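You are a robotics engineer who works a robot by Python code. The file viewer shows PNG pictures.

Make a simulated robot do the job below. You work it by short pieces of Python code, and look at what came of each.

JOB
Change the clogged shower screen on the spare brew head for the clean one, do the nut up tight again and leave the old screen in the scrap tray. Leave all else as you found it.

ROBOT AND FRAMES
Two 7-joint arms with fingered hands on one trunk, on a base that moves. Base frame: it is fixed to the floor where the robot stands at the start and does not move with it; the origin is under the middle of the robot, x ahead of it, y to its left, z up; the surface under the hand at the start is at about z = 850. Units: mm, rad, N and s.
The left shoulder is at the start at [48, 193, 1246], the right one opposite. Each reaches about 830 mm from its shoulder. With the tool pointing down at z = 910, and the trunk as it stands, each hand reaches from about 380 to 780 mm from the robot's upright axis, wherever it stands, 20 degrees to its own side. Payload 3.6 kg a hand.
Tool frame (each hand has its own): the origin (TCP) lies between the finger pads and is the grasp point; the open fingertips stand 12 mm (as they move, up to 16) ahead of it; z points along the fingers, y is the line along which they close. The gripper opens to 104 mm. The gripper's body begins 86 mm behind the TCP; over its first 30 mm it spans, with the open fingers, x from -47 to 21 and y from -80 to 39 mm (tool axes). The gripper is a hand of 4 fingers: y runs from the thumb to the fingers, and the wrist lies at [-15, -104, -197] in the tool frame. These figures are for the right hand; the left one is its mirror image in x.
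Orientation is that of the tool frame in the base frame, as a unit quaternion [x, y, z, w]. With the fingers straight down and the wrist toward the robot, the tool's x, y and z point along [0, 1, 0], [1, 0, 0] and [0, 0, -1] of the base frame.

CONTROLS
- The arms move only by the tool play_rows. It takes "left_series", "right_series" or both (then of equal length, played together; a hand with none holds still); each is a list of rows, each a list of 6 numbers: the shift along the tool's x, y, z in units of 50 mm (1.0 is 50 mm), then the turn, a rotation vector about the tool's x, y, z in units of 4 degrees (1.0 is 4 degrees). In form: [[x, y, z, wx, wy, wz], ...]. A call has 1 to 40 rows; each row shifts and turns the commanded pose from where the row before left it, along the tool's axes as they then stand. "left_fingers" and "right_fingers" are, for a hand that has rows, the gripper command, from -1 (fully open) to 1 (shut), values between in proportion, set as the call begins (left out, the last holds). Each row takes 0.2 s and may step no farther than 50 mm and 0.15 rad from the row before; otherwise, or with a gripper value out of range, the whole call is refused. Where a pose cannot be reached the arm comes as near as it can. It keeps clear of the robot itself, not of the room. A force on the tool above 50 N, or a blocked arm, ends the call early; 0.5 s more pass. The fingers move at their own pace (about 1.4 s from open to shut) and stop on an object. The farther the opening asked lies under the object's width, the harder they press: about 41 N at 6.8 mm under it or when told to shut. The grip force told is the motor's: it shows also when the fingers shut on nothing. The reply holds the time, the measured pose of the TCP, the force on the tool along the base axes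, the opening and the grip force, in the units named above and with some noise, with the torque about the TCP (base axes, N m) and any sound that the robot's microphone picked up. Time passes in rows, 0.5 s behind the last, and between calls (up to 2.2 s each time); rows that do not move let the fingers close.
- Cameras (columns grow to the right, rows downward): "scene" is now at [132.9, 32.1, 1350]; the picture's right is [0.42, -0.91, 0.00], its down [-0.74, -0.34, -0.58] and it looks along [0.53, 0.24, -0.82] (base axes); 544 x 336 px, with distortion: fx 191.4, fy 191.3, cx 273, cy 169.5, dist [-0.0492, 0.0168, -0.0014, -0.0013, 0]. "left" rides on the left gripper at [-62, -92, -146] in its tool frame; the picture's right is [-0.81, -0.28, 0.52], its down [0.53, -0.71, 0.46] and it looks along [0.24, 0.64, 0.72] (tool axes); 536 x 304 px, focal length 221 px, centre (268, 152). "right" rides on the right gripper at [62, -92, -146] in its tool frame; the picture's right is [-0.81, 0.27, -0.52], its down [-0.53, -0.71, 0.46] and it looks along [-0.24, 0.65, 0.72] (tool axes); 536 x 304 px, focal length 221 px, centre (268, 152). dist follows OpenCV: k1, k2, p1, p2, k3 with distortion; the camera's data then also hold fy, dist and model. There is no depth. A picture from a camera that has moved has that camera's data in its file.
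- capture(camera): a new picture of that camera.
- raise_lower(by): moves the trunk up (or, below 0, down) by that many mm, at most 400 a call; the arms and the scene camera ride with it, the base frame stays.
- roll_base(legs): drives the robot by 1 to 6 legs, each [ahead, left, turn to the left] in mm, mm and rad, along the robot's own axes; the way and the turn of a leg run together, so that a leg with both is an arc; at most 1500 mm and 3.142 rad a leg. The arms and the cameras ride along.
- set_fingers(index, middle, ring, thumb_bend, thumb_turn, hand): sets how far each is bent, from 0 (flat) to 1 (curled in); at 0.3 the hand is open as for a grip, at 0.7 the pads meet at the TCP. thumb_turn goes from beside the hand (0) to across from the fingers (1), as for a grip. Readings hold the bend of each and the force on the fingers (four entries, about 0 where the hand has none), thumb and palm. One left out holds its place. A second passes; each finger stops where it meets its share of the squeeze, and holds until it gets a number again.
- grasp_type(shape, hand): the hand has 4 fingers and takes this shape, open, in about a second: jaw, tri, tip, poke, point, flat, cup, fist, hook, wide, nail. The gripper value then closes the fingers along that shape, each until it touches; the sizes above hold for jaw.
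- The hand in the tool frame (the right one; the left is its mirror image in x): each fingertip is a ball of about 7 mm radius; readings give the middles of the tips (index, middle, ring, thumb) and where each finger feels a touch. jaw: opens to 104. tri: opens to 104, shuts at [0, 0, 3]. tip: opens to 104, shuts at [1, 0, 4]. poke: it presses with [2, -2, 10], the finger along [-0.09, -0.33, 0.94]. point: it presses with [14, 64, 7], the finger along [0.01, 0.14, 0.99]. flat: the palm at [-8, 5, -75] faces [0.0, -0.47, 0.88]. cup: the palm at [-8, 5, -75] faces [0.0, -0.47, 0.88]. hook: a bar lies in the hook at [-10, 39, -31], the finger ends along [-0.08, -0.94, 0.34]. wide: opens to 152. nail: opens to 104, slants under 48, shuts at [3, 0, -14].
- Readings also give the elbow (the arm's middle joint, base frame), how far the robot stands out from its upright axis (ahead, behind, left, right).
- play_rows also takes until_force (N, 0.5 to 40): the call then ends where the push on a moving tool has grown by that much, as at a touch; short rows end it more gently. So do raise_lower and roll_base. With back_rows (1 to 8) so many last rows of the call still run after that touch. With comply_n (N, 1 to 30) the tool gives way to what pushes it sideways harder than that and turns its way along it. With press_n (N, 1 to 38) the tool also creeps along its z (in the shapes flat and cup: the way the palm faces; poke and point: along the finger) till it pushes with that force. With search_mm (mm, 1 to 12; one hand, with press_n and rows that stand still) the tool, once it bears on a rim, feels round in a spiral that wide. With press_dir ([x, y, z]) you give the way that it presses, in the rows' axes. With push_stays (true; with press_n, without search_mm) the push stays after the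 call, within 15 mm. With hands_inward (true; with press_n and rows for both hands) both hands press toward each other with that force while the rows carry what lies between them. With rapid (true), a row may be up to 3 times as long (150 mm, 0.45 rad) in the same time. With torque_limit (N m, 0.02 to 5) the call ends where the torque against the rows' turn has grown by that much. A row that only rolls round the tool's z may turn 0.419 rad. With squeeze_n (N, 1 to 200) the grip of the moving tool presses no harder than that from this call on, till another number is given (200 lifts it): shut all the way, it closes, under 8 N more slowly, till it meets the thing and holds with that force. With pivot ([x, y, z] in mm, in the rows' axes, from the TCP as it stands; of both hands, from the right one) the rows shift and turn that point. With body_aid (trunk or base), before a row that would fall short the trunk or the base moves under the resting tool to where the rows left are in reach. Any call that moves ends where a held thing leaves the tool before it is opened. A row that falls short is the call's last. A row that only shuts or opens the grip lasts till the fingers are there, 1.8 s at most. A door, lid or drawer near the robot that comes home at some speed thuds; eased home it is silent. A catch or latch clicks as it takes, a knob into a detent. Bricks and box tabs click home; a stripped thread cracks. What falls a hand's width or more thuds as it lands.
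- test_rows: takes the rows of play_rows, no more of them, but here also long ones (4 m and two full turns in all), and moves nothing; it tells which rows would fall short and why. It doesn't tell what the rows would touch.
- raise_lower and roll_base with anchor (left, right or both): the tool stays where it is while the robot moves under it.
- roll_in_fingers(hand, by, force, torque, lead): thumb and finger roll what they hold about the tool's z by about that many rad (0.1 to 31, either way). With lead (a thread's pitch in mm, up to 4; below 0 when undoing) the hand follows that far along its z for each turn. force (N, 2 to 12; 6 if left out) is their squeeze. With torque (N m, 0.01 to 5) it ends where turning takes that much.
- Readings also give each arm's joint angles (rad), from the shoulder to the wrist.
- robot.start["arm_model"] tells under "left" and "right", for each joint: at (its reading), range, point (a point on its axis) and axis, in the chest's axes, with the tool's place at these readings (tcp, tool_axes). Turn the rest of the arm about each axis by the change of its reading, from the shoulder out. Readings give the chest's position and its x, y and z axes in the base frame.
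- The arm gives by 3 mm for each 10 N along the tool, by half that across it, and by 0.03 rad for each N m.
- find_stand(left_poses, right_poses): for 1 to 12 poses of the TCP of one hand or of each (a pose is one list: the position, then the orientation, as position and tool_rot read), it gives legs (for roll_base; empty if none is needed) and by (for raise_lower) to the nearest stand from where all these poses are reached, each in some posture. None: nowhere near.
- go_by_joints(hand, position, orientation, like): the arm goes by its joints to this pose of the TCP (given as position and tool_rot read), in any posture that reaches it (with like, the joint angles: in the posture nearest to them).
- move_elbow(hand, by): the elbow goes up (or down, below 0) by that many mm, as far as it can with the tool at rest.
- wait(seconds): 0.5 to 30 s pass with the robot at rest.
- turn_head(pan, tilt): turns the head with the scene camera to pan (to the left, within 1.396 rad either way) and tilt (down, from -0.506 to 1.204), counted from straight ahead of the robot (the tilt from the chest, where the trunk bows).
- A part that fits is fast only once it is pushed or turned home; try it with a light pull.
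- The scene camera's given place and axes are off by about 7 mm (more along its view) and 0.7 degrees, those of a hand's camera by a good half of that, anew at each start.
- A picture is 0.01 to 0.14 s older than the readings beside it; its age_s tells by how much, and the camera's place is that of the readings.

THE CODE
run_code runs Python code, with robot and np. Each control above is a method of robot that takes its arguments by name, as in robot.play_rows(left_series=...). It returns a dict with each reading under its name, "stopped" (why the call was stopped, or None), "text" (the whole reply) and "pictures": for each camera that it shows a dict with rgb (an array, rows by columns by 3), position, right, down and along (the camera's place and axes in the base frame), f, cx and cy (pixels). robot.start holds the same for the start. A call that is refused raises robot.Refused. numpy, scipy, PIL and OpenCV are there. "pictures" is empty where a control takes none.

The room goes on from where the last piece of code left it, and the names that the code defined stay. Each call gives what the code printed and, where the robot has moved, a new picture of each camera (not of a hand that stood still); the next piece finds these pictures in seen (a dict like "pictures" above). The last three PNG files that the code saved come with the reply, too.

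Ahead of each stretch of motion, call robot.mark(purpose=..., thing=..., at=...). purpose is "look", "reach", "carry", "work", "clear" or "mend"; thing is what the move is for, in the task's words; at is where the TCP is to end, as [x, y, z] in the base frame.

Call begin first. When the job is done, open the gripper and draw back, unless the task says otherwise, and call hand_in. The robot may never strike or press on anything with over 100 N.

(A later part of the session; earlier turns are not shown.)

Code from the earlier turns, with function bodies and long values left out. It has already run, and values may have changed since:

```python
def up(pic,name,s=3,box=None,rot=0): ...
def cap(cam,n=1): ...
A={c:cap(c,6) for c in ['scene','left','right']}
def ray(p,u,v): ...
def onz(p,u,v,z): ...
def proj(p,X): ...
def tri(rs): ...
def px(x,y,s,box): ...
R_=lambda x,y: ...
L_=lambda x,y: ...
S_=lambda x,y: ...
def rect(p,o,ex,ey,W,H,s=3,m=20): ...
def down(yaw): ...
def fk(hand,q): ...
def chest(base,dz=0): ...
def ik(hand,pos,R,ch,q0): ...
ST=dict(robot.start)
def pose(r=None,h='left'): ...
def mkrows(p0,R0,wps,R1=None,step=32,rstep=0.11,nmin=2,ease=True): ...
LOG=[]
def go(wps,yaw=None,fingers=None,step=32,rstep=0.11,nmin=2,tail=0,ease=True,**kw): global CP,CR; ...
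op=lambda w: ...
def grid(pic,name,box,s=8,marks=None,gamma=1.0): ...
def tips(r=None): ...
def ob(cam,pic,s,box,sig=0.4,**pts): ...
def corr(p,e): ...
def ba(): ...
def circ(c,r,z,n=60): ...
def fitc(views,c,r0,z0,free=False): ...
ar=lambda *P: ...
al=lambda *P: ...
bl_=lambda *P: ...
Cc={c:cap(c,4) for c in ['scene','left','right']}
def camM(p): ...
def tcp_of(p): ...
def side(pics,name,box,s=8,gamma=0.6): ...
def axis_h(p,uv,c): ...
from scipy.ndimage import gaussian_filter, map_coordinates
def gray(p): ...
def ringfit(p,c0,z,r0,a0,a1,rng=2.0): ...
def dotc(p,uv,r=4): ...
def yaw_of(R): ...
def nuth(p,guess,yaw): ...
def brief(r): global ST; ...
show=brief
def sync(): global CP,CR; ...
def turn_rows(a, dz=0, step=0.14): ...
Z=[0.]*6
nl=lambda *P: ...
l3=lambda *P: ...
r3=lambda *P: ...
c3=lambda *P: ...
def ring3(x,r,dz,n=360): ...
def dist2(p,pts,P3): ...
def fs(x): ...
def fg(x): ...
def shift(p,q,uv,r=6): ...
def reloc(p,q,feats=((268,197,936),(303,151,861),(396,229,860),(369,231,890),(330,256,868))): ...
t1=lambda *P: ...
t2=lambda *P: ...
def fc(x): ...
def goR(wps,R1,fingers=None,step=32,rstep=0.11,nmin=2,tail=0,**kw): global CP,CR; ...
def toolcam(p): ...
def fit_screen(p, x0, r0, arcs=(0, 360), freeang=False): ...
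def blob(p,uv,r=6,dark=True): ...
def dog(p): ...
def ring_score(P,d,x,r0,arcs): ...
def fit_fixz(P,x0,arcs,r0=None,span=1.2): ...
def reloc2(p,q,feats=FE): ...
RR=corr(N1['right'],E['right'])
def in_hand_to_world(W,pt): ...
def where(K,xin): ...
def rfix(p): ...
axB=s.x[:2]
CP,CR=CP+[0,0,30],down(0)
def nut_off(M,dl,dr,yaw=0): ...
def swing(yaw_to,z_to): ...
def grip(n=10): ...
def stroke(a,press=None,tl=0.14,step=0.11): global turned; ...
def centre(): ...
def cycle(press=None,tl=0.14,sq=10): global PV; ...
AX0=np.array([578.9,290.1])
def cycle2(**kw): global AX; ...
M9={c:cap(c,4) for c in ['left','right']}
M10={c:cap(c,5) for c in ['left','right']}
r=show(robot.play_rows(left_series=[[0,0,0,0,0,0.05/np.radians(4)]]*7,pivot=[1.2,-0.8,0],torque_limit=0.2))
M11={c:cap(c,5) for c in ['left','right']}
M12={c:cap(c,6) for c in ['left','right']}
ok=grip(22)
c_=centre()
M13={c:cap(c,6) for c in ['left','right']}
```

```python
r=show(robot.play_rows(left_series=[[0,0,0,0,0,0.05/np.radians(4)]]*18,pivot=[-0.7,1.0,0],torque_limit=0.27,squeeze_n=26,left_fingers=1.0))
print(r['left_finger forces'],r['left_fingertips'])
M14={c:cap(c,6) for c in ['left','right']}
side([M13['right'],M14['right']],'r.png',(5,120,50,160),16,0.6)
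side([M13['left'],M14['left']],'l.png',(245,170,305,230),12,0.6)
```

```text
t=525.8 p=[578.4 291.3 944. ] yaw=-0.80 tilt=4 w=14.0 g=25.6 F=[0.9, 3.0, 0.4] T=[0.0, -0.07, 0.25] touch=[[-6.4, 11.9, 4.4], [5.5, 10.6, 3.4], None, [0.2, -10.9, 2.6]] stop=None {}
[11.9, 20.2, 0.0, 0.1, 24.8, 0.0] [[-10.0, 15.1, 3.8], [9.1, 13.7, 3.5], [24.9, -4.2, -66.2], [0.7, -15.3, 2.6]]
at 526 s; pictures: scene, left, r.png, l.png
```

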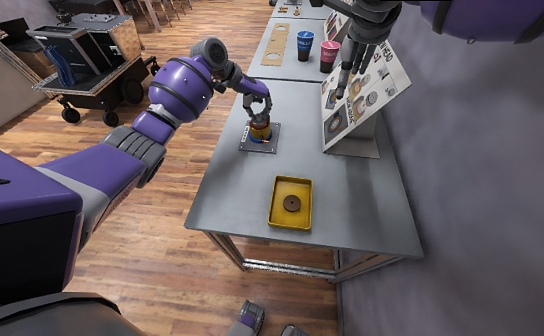

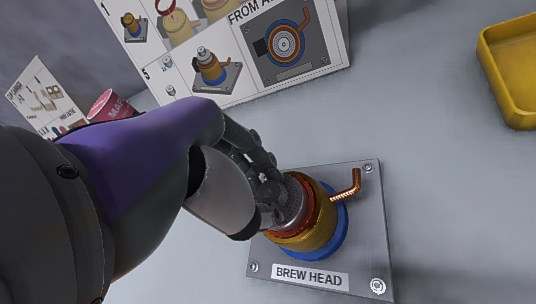

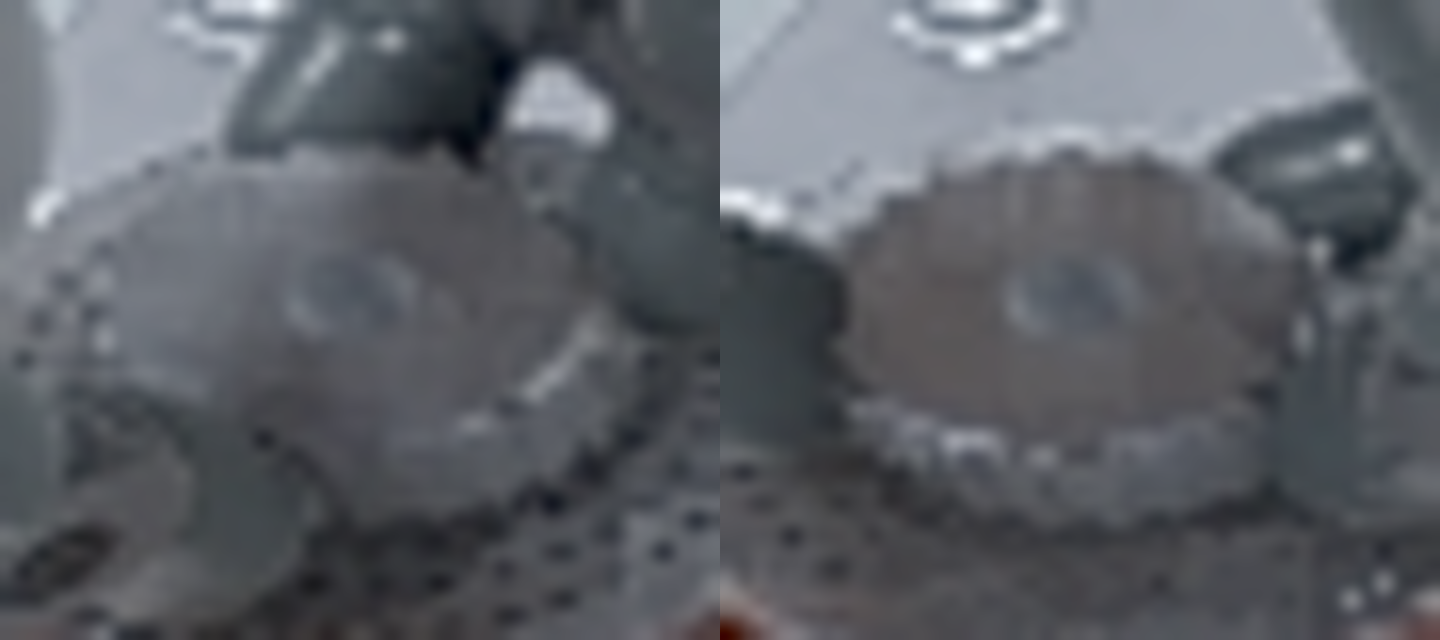

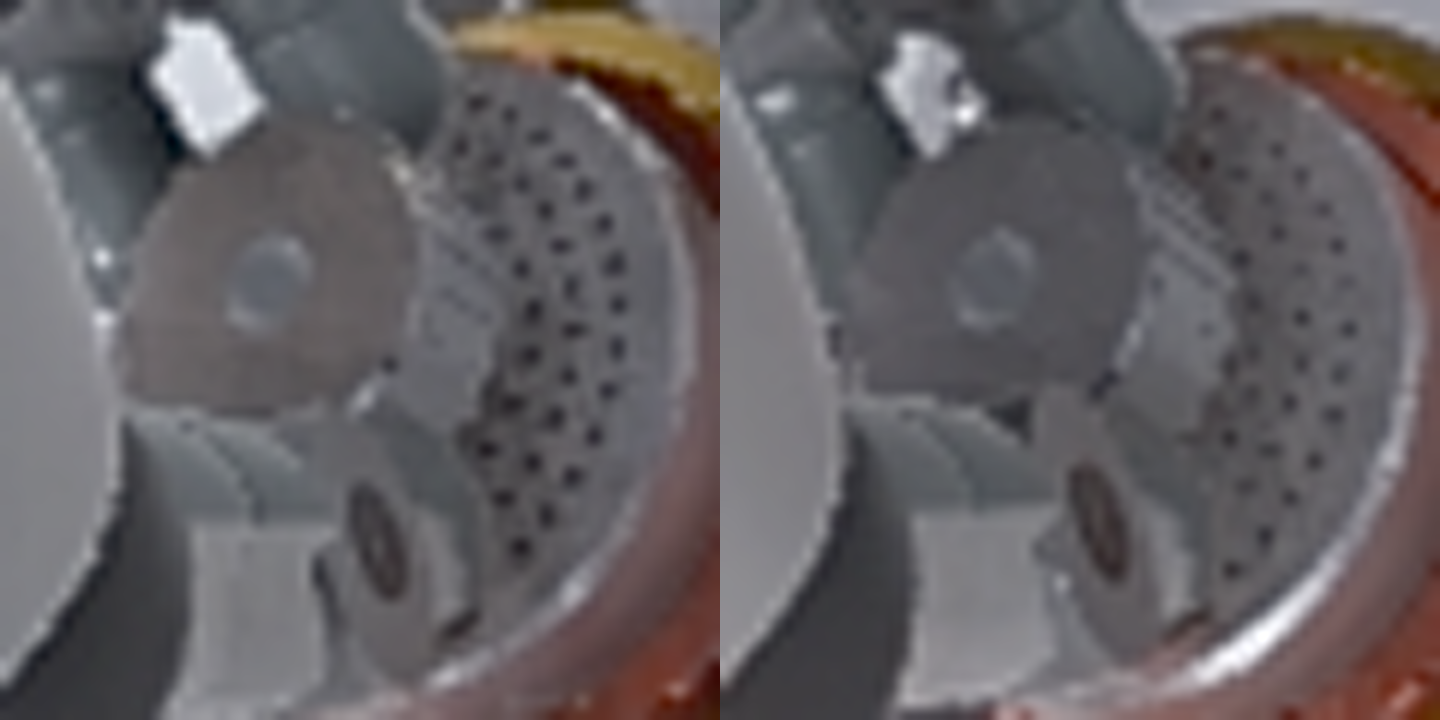

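```python
print([k for r_ in LOG for k in r_ if 'sound' in k.lower()], [l for r_ in LOG for l in r_['text'].split('\n') if 'sound' in l.lower() or 'heard' in l.lower()])
r=show(robot.play_rows(left_series=[[0,0,0,0,0,0.044/np.radians(4)]]*3,pivot=[-0.5,0.8,0],torque_limit=0.08))
print(r['left_finger forces'],r['left_fingertips'])
M15={c:cap(c,8) for c in ['left','right']}
side([M14['right'],M15['right']],'r.png',(5,120,50,160),16,0.6)
side([M14['left'],M15['left']],'l.png',(245,170,305,230),12,0.6)
def polar(p,z=946.6,r=12.7,c=axB):
    q,sh=rfix(p); a=np.radians(np.arange(0,360,1.)); uv=proj(q,np.c_[c[0]+r*np.cos(a),c[1]+r*np.sin(a),np.full(360,z)])
    return map_coordinates(gray(p),[uv[:,1],uv[:,0]],order=3)
for nm,M in [('A',A),('M9',M9),('M10',M10),('M12',M12),('M14',M14),('M15',M15)]:
    v=polar(M['right']); a=np.radians(np.arange(360)); m=(np.arange(360)>25)&(np.arange(360)<115)
    v=v-gaussian_filter(v,6,mode='wrap'); out=[]
    for n in (20,22,24,26,28,30):
        z_=(v*np.exp(-1j*n*a)*m*np.hanning(360)[np.clip((np.arange(360)-25)*4,0,359)]).sum(); out.append((n,round(abs(z_)),round(float(np.degrees(-np.angle(z_))/n),1)))
    print(nm,out)
```

```text
[] []
t=526.8 p=[578.7 291.5 944.1] yaw=-0.93 tilt=7 w=14.0 g=26.6 F=[1.2, 1.5, 0.5] T=[-0.01, -0.02, 0.29] touch=[[-7.1, 11.6, 4.2], [6.3, 10.6, 2.0], None, [0.0, -12.1, 3.0]] stop=None {}
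[12.6, 20.1, 0.0, 0.1, 24.4, 0.0] [[-10.0, 15.1, 3.8], [9.0, 13.8, 3.6], [24.9, -4.2, -66.2], [0.7, -15.3, 2.6]]
A [(20, 312, -5.0), (22, 503, 1.7), (24, 567, 7.4), (26, 459, -1.4), (28, 247, 4.0), (30, 45, -3.0)]
M9 [(20, 189, 6.6), (22, 313, -4.3), (24, 375, 1.8), (26, 348, -6.8), (28, 253, -1.4), (30, 145, 3.2)]
M10 [(20, 42, 8.8), (22, 107, -4.6), (24, 170, 1.1), (26, 166, 6.2), (28, 107, -2.5), (30, 47, 1.4)]
M12 [(20, 64, -8.7), (22, 124, -3.4), (24, 160, 2.4), (26, 140, -6.3), (28, 85, -0.5), (30, 31, 5.2)]
M14 [(20, 261, -8.0), (22, 330, -0.5), (24, 328, 5.6), (26, 239, -3.2), (28, 104, 2.3), (30, 37, -1.6)]
M15 [(20, 341, 3.9), (22, 420, -6.5), (24, 419, -0.2), (26, 321, 5.1), (28, 159, -3.2), (30, 24, -0.9)]
at 527 s; pictures: scene, left, r.png, l.png
```

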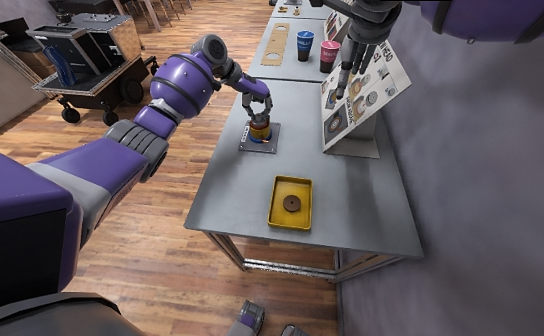

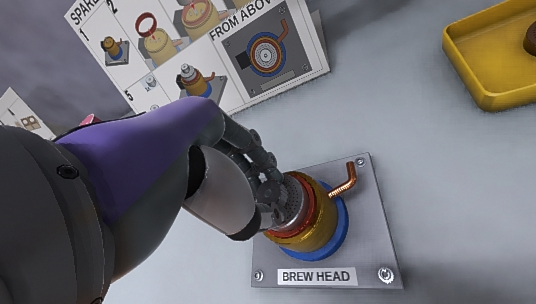

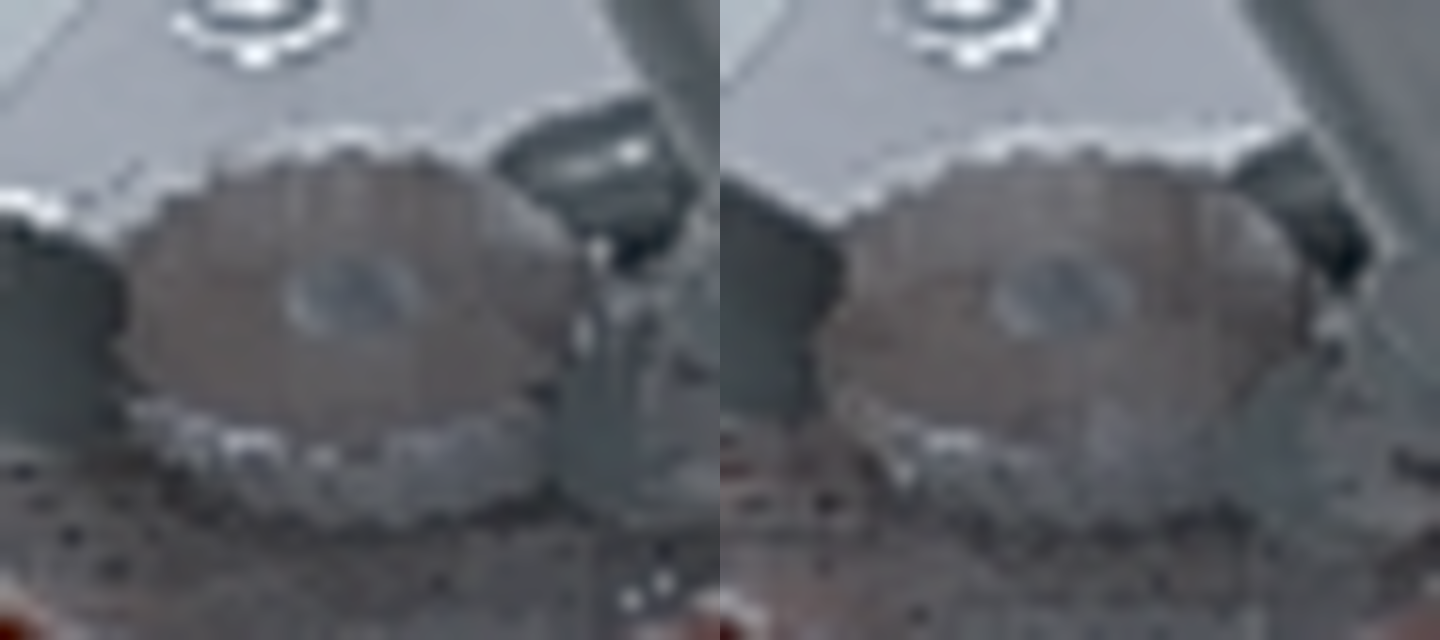

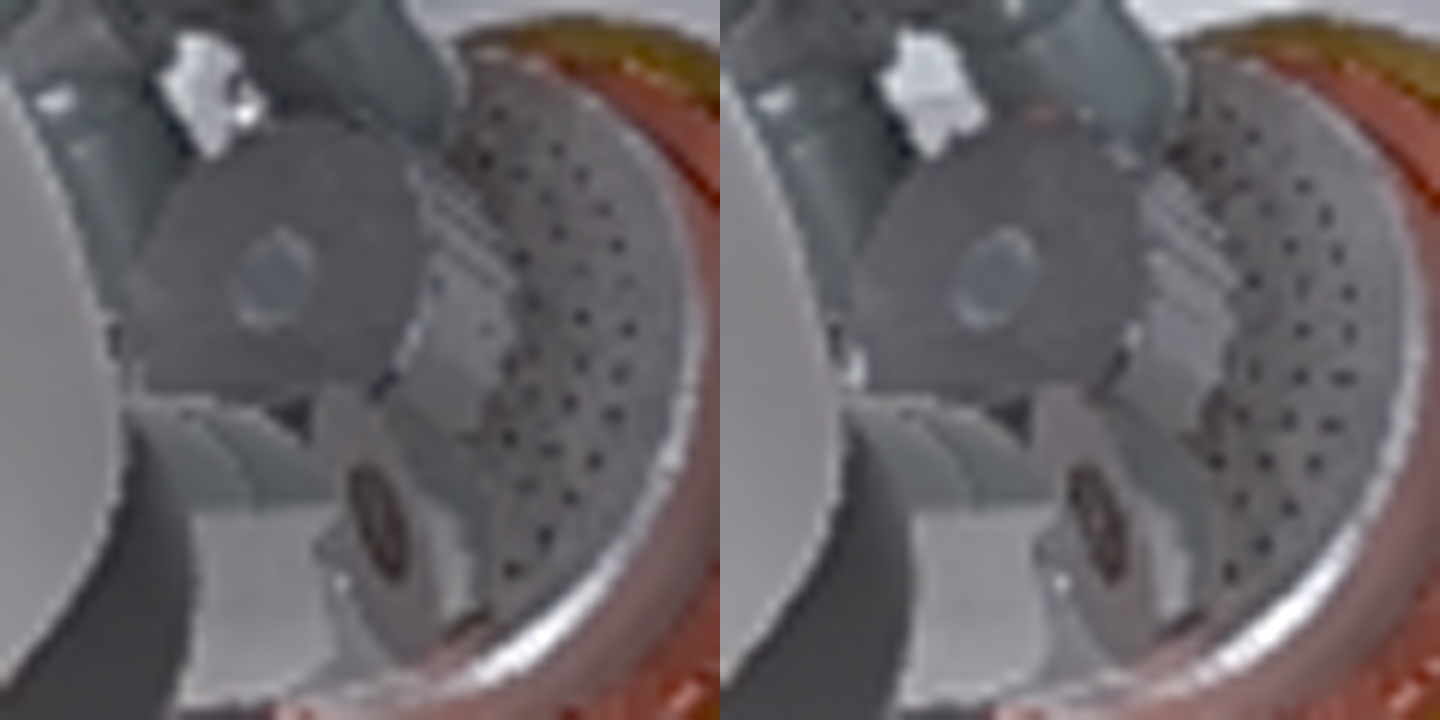

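```python
sync()
robot.mark(purpose='clear',thing='nut',at=[440,390,1080])
rows=[Z]*2+mkrows(CP,CR,[CP+[0,0,35]],CR,step=18)
p1=CP+[0,0,35]
rows+=mkrows(p1,CR,[[555,310,1030],[440,390,1080]],down(0),step=32)
r=show(robot.play_rows(left_series=rows,left_fingers=-0.3))
F_={c:cap(c,6) for c in ['left','right','scene']}
side([A['right'],F_['right']],'r.png',(0,110,90,200),8,0.7)
up(F_['left'],'l.png',3)
side([A['scene'],F_['scene']],'s.png',(225,20,425,260),4,1.0)
```

```text
t=531.7 p=[ 442.1  390.3 1079.9] yaw=-0.01 tilt=2 w=65.9 g=0.1 F=[0.3, -0.8, 0.4] T=[0.0, 0.02, 0.01] touch=None stop=None {}
at 532 s; pictures: scene, left, r.png, l.png, s.png
```

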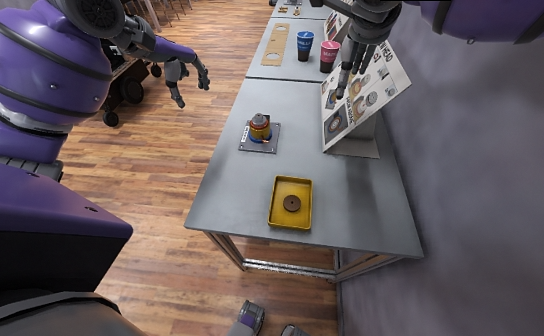

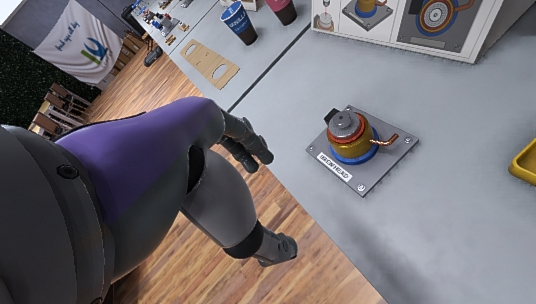

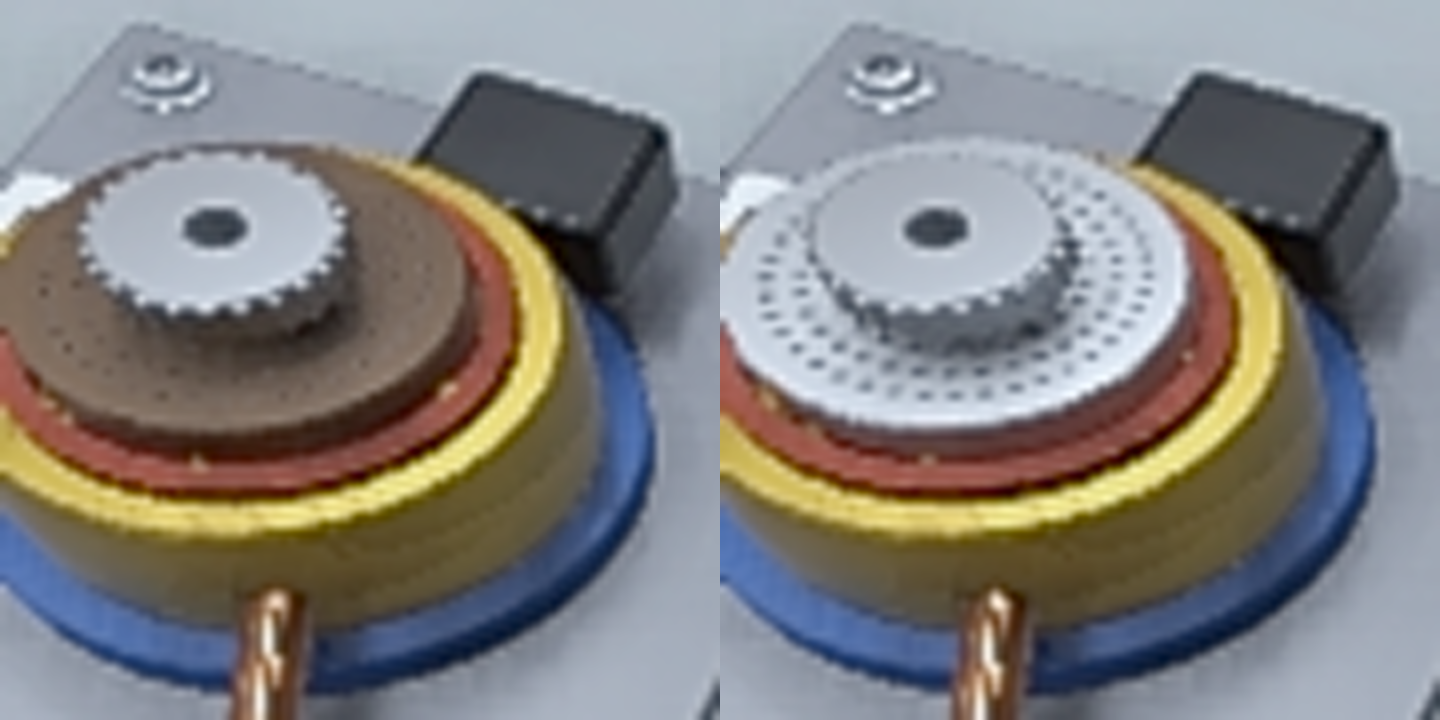

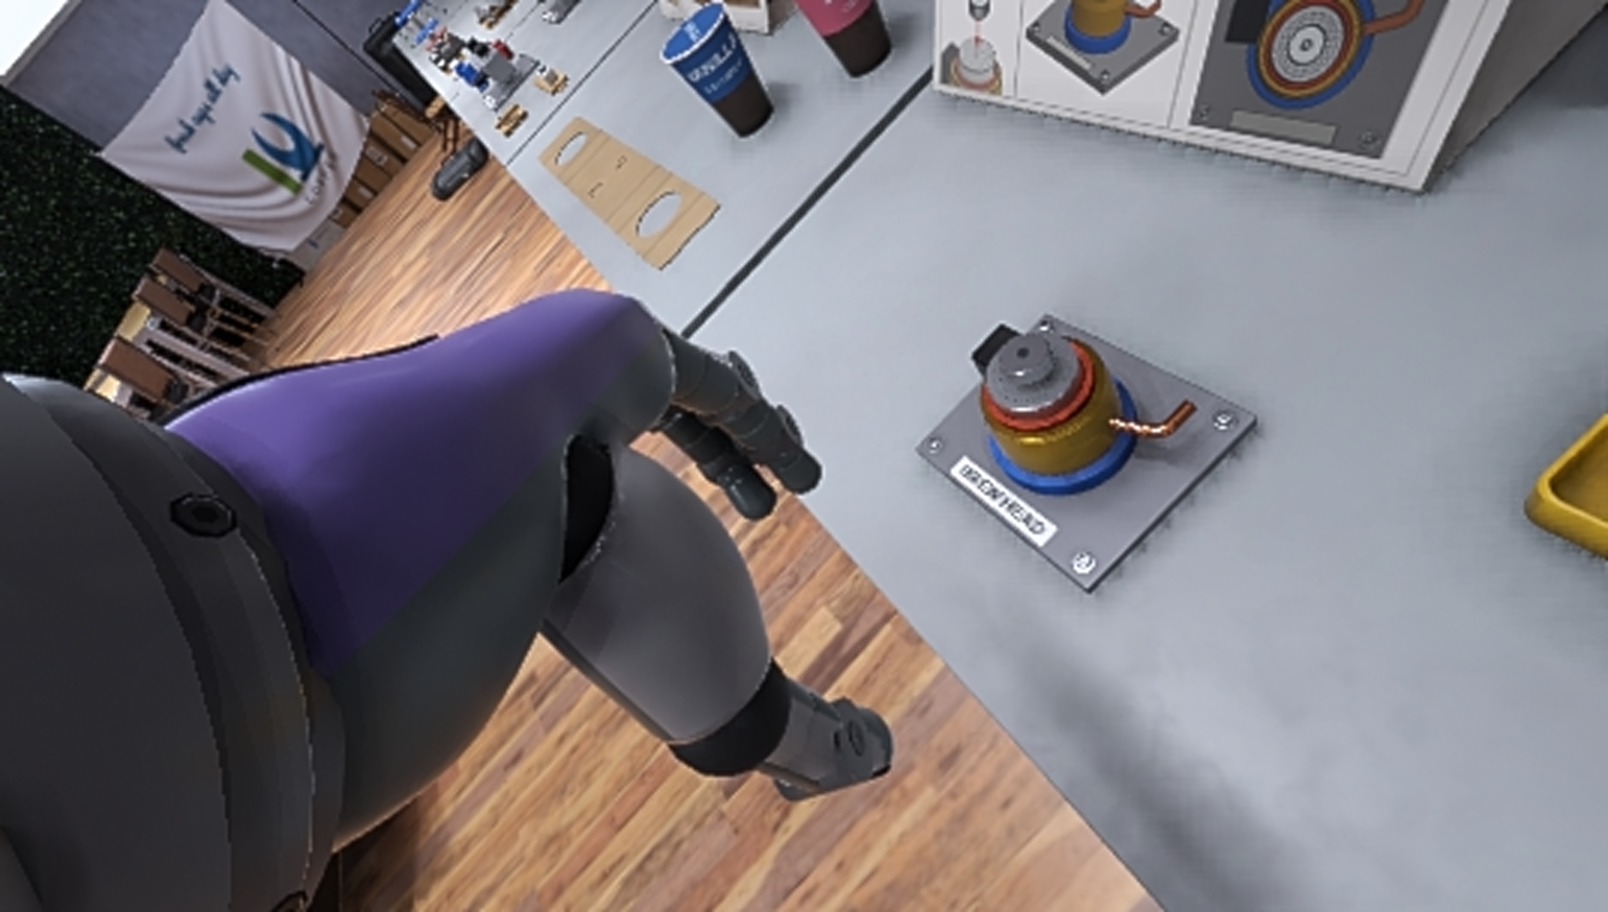

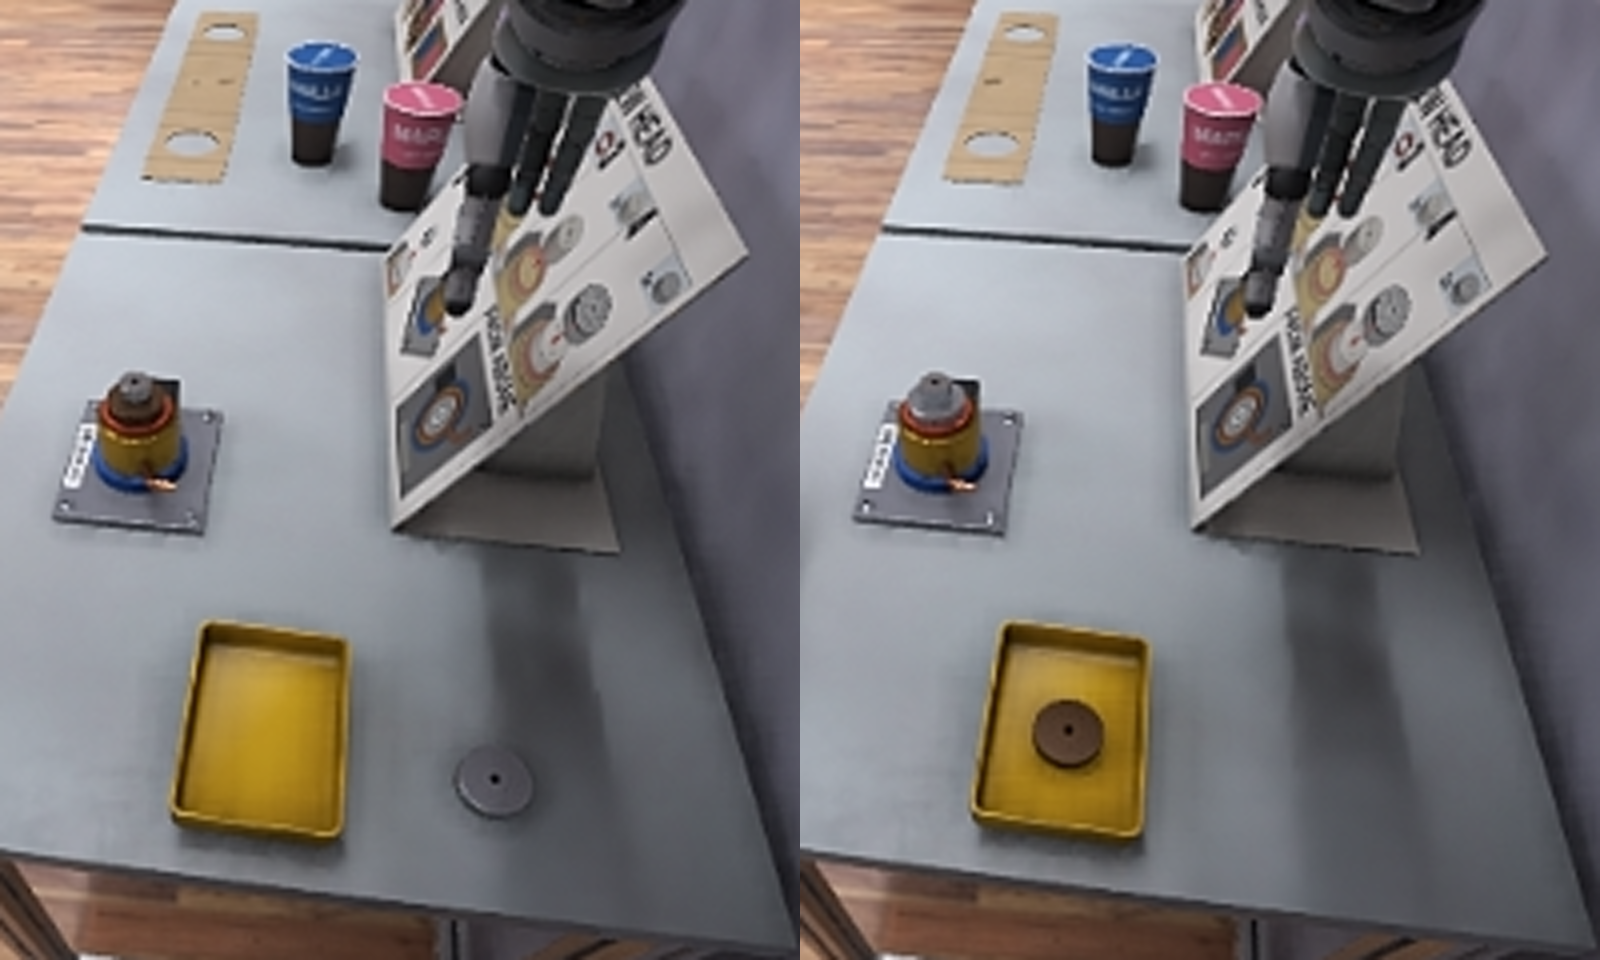

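```python
b0=blob(A['right'],(26.4,138),r=8); b1=blob(F_['right'],(26.4,138),r=8)
sh=np.mean([shift(A['right'],F_['right'],uv) for uv in ((106,143),(67,220),(20,120))],0)
d=b1-b0-sh; per=(proj(RR,[578.4,290.4,947.5])-proj(RR,[578.4,290.4,946.5]))[0]
print(b0,b1,sh,'nut height vs start (mm):',round(float(d@per/(per@per)),2))
```

```text
[ 26.41 137.99] [ 26.61 138.06] [0.13 0.04] nut height vs start (mm): -0.11
at 532 s; pictures: none, as the robot has not moved
```

Request:
hand_in()

```text
Handed in.
```

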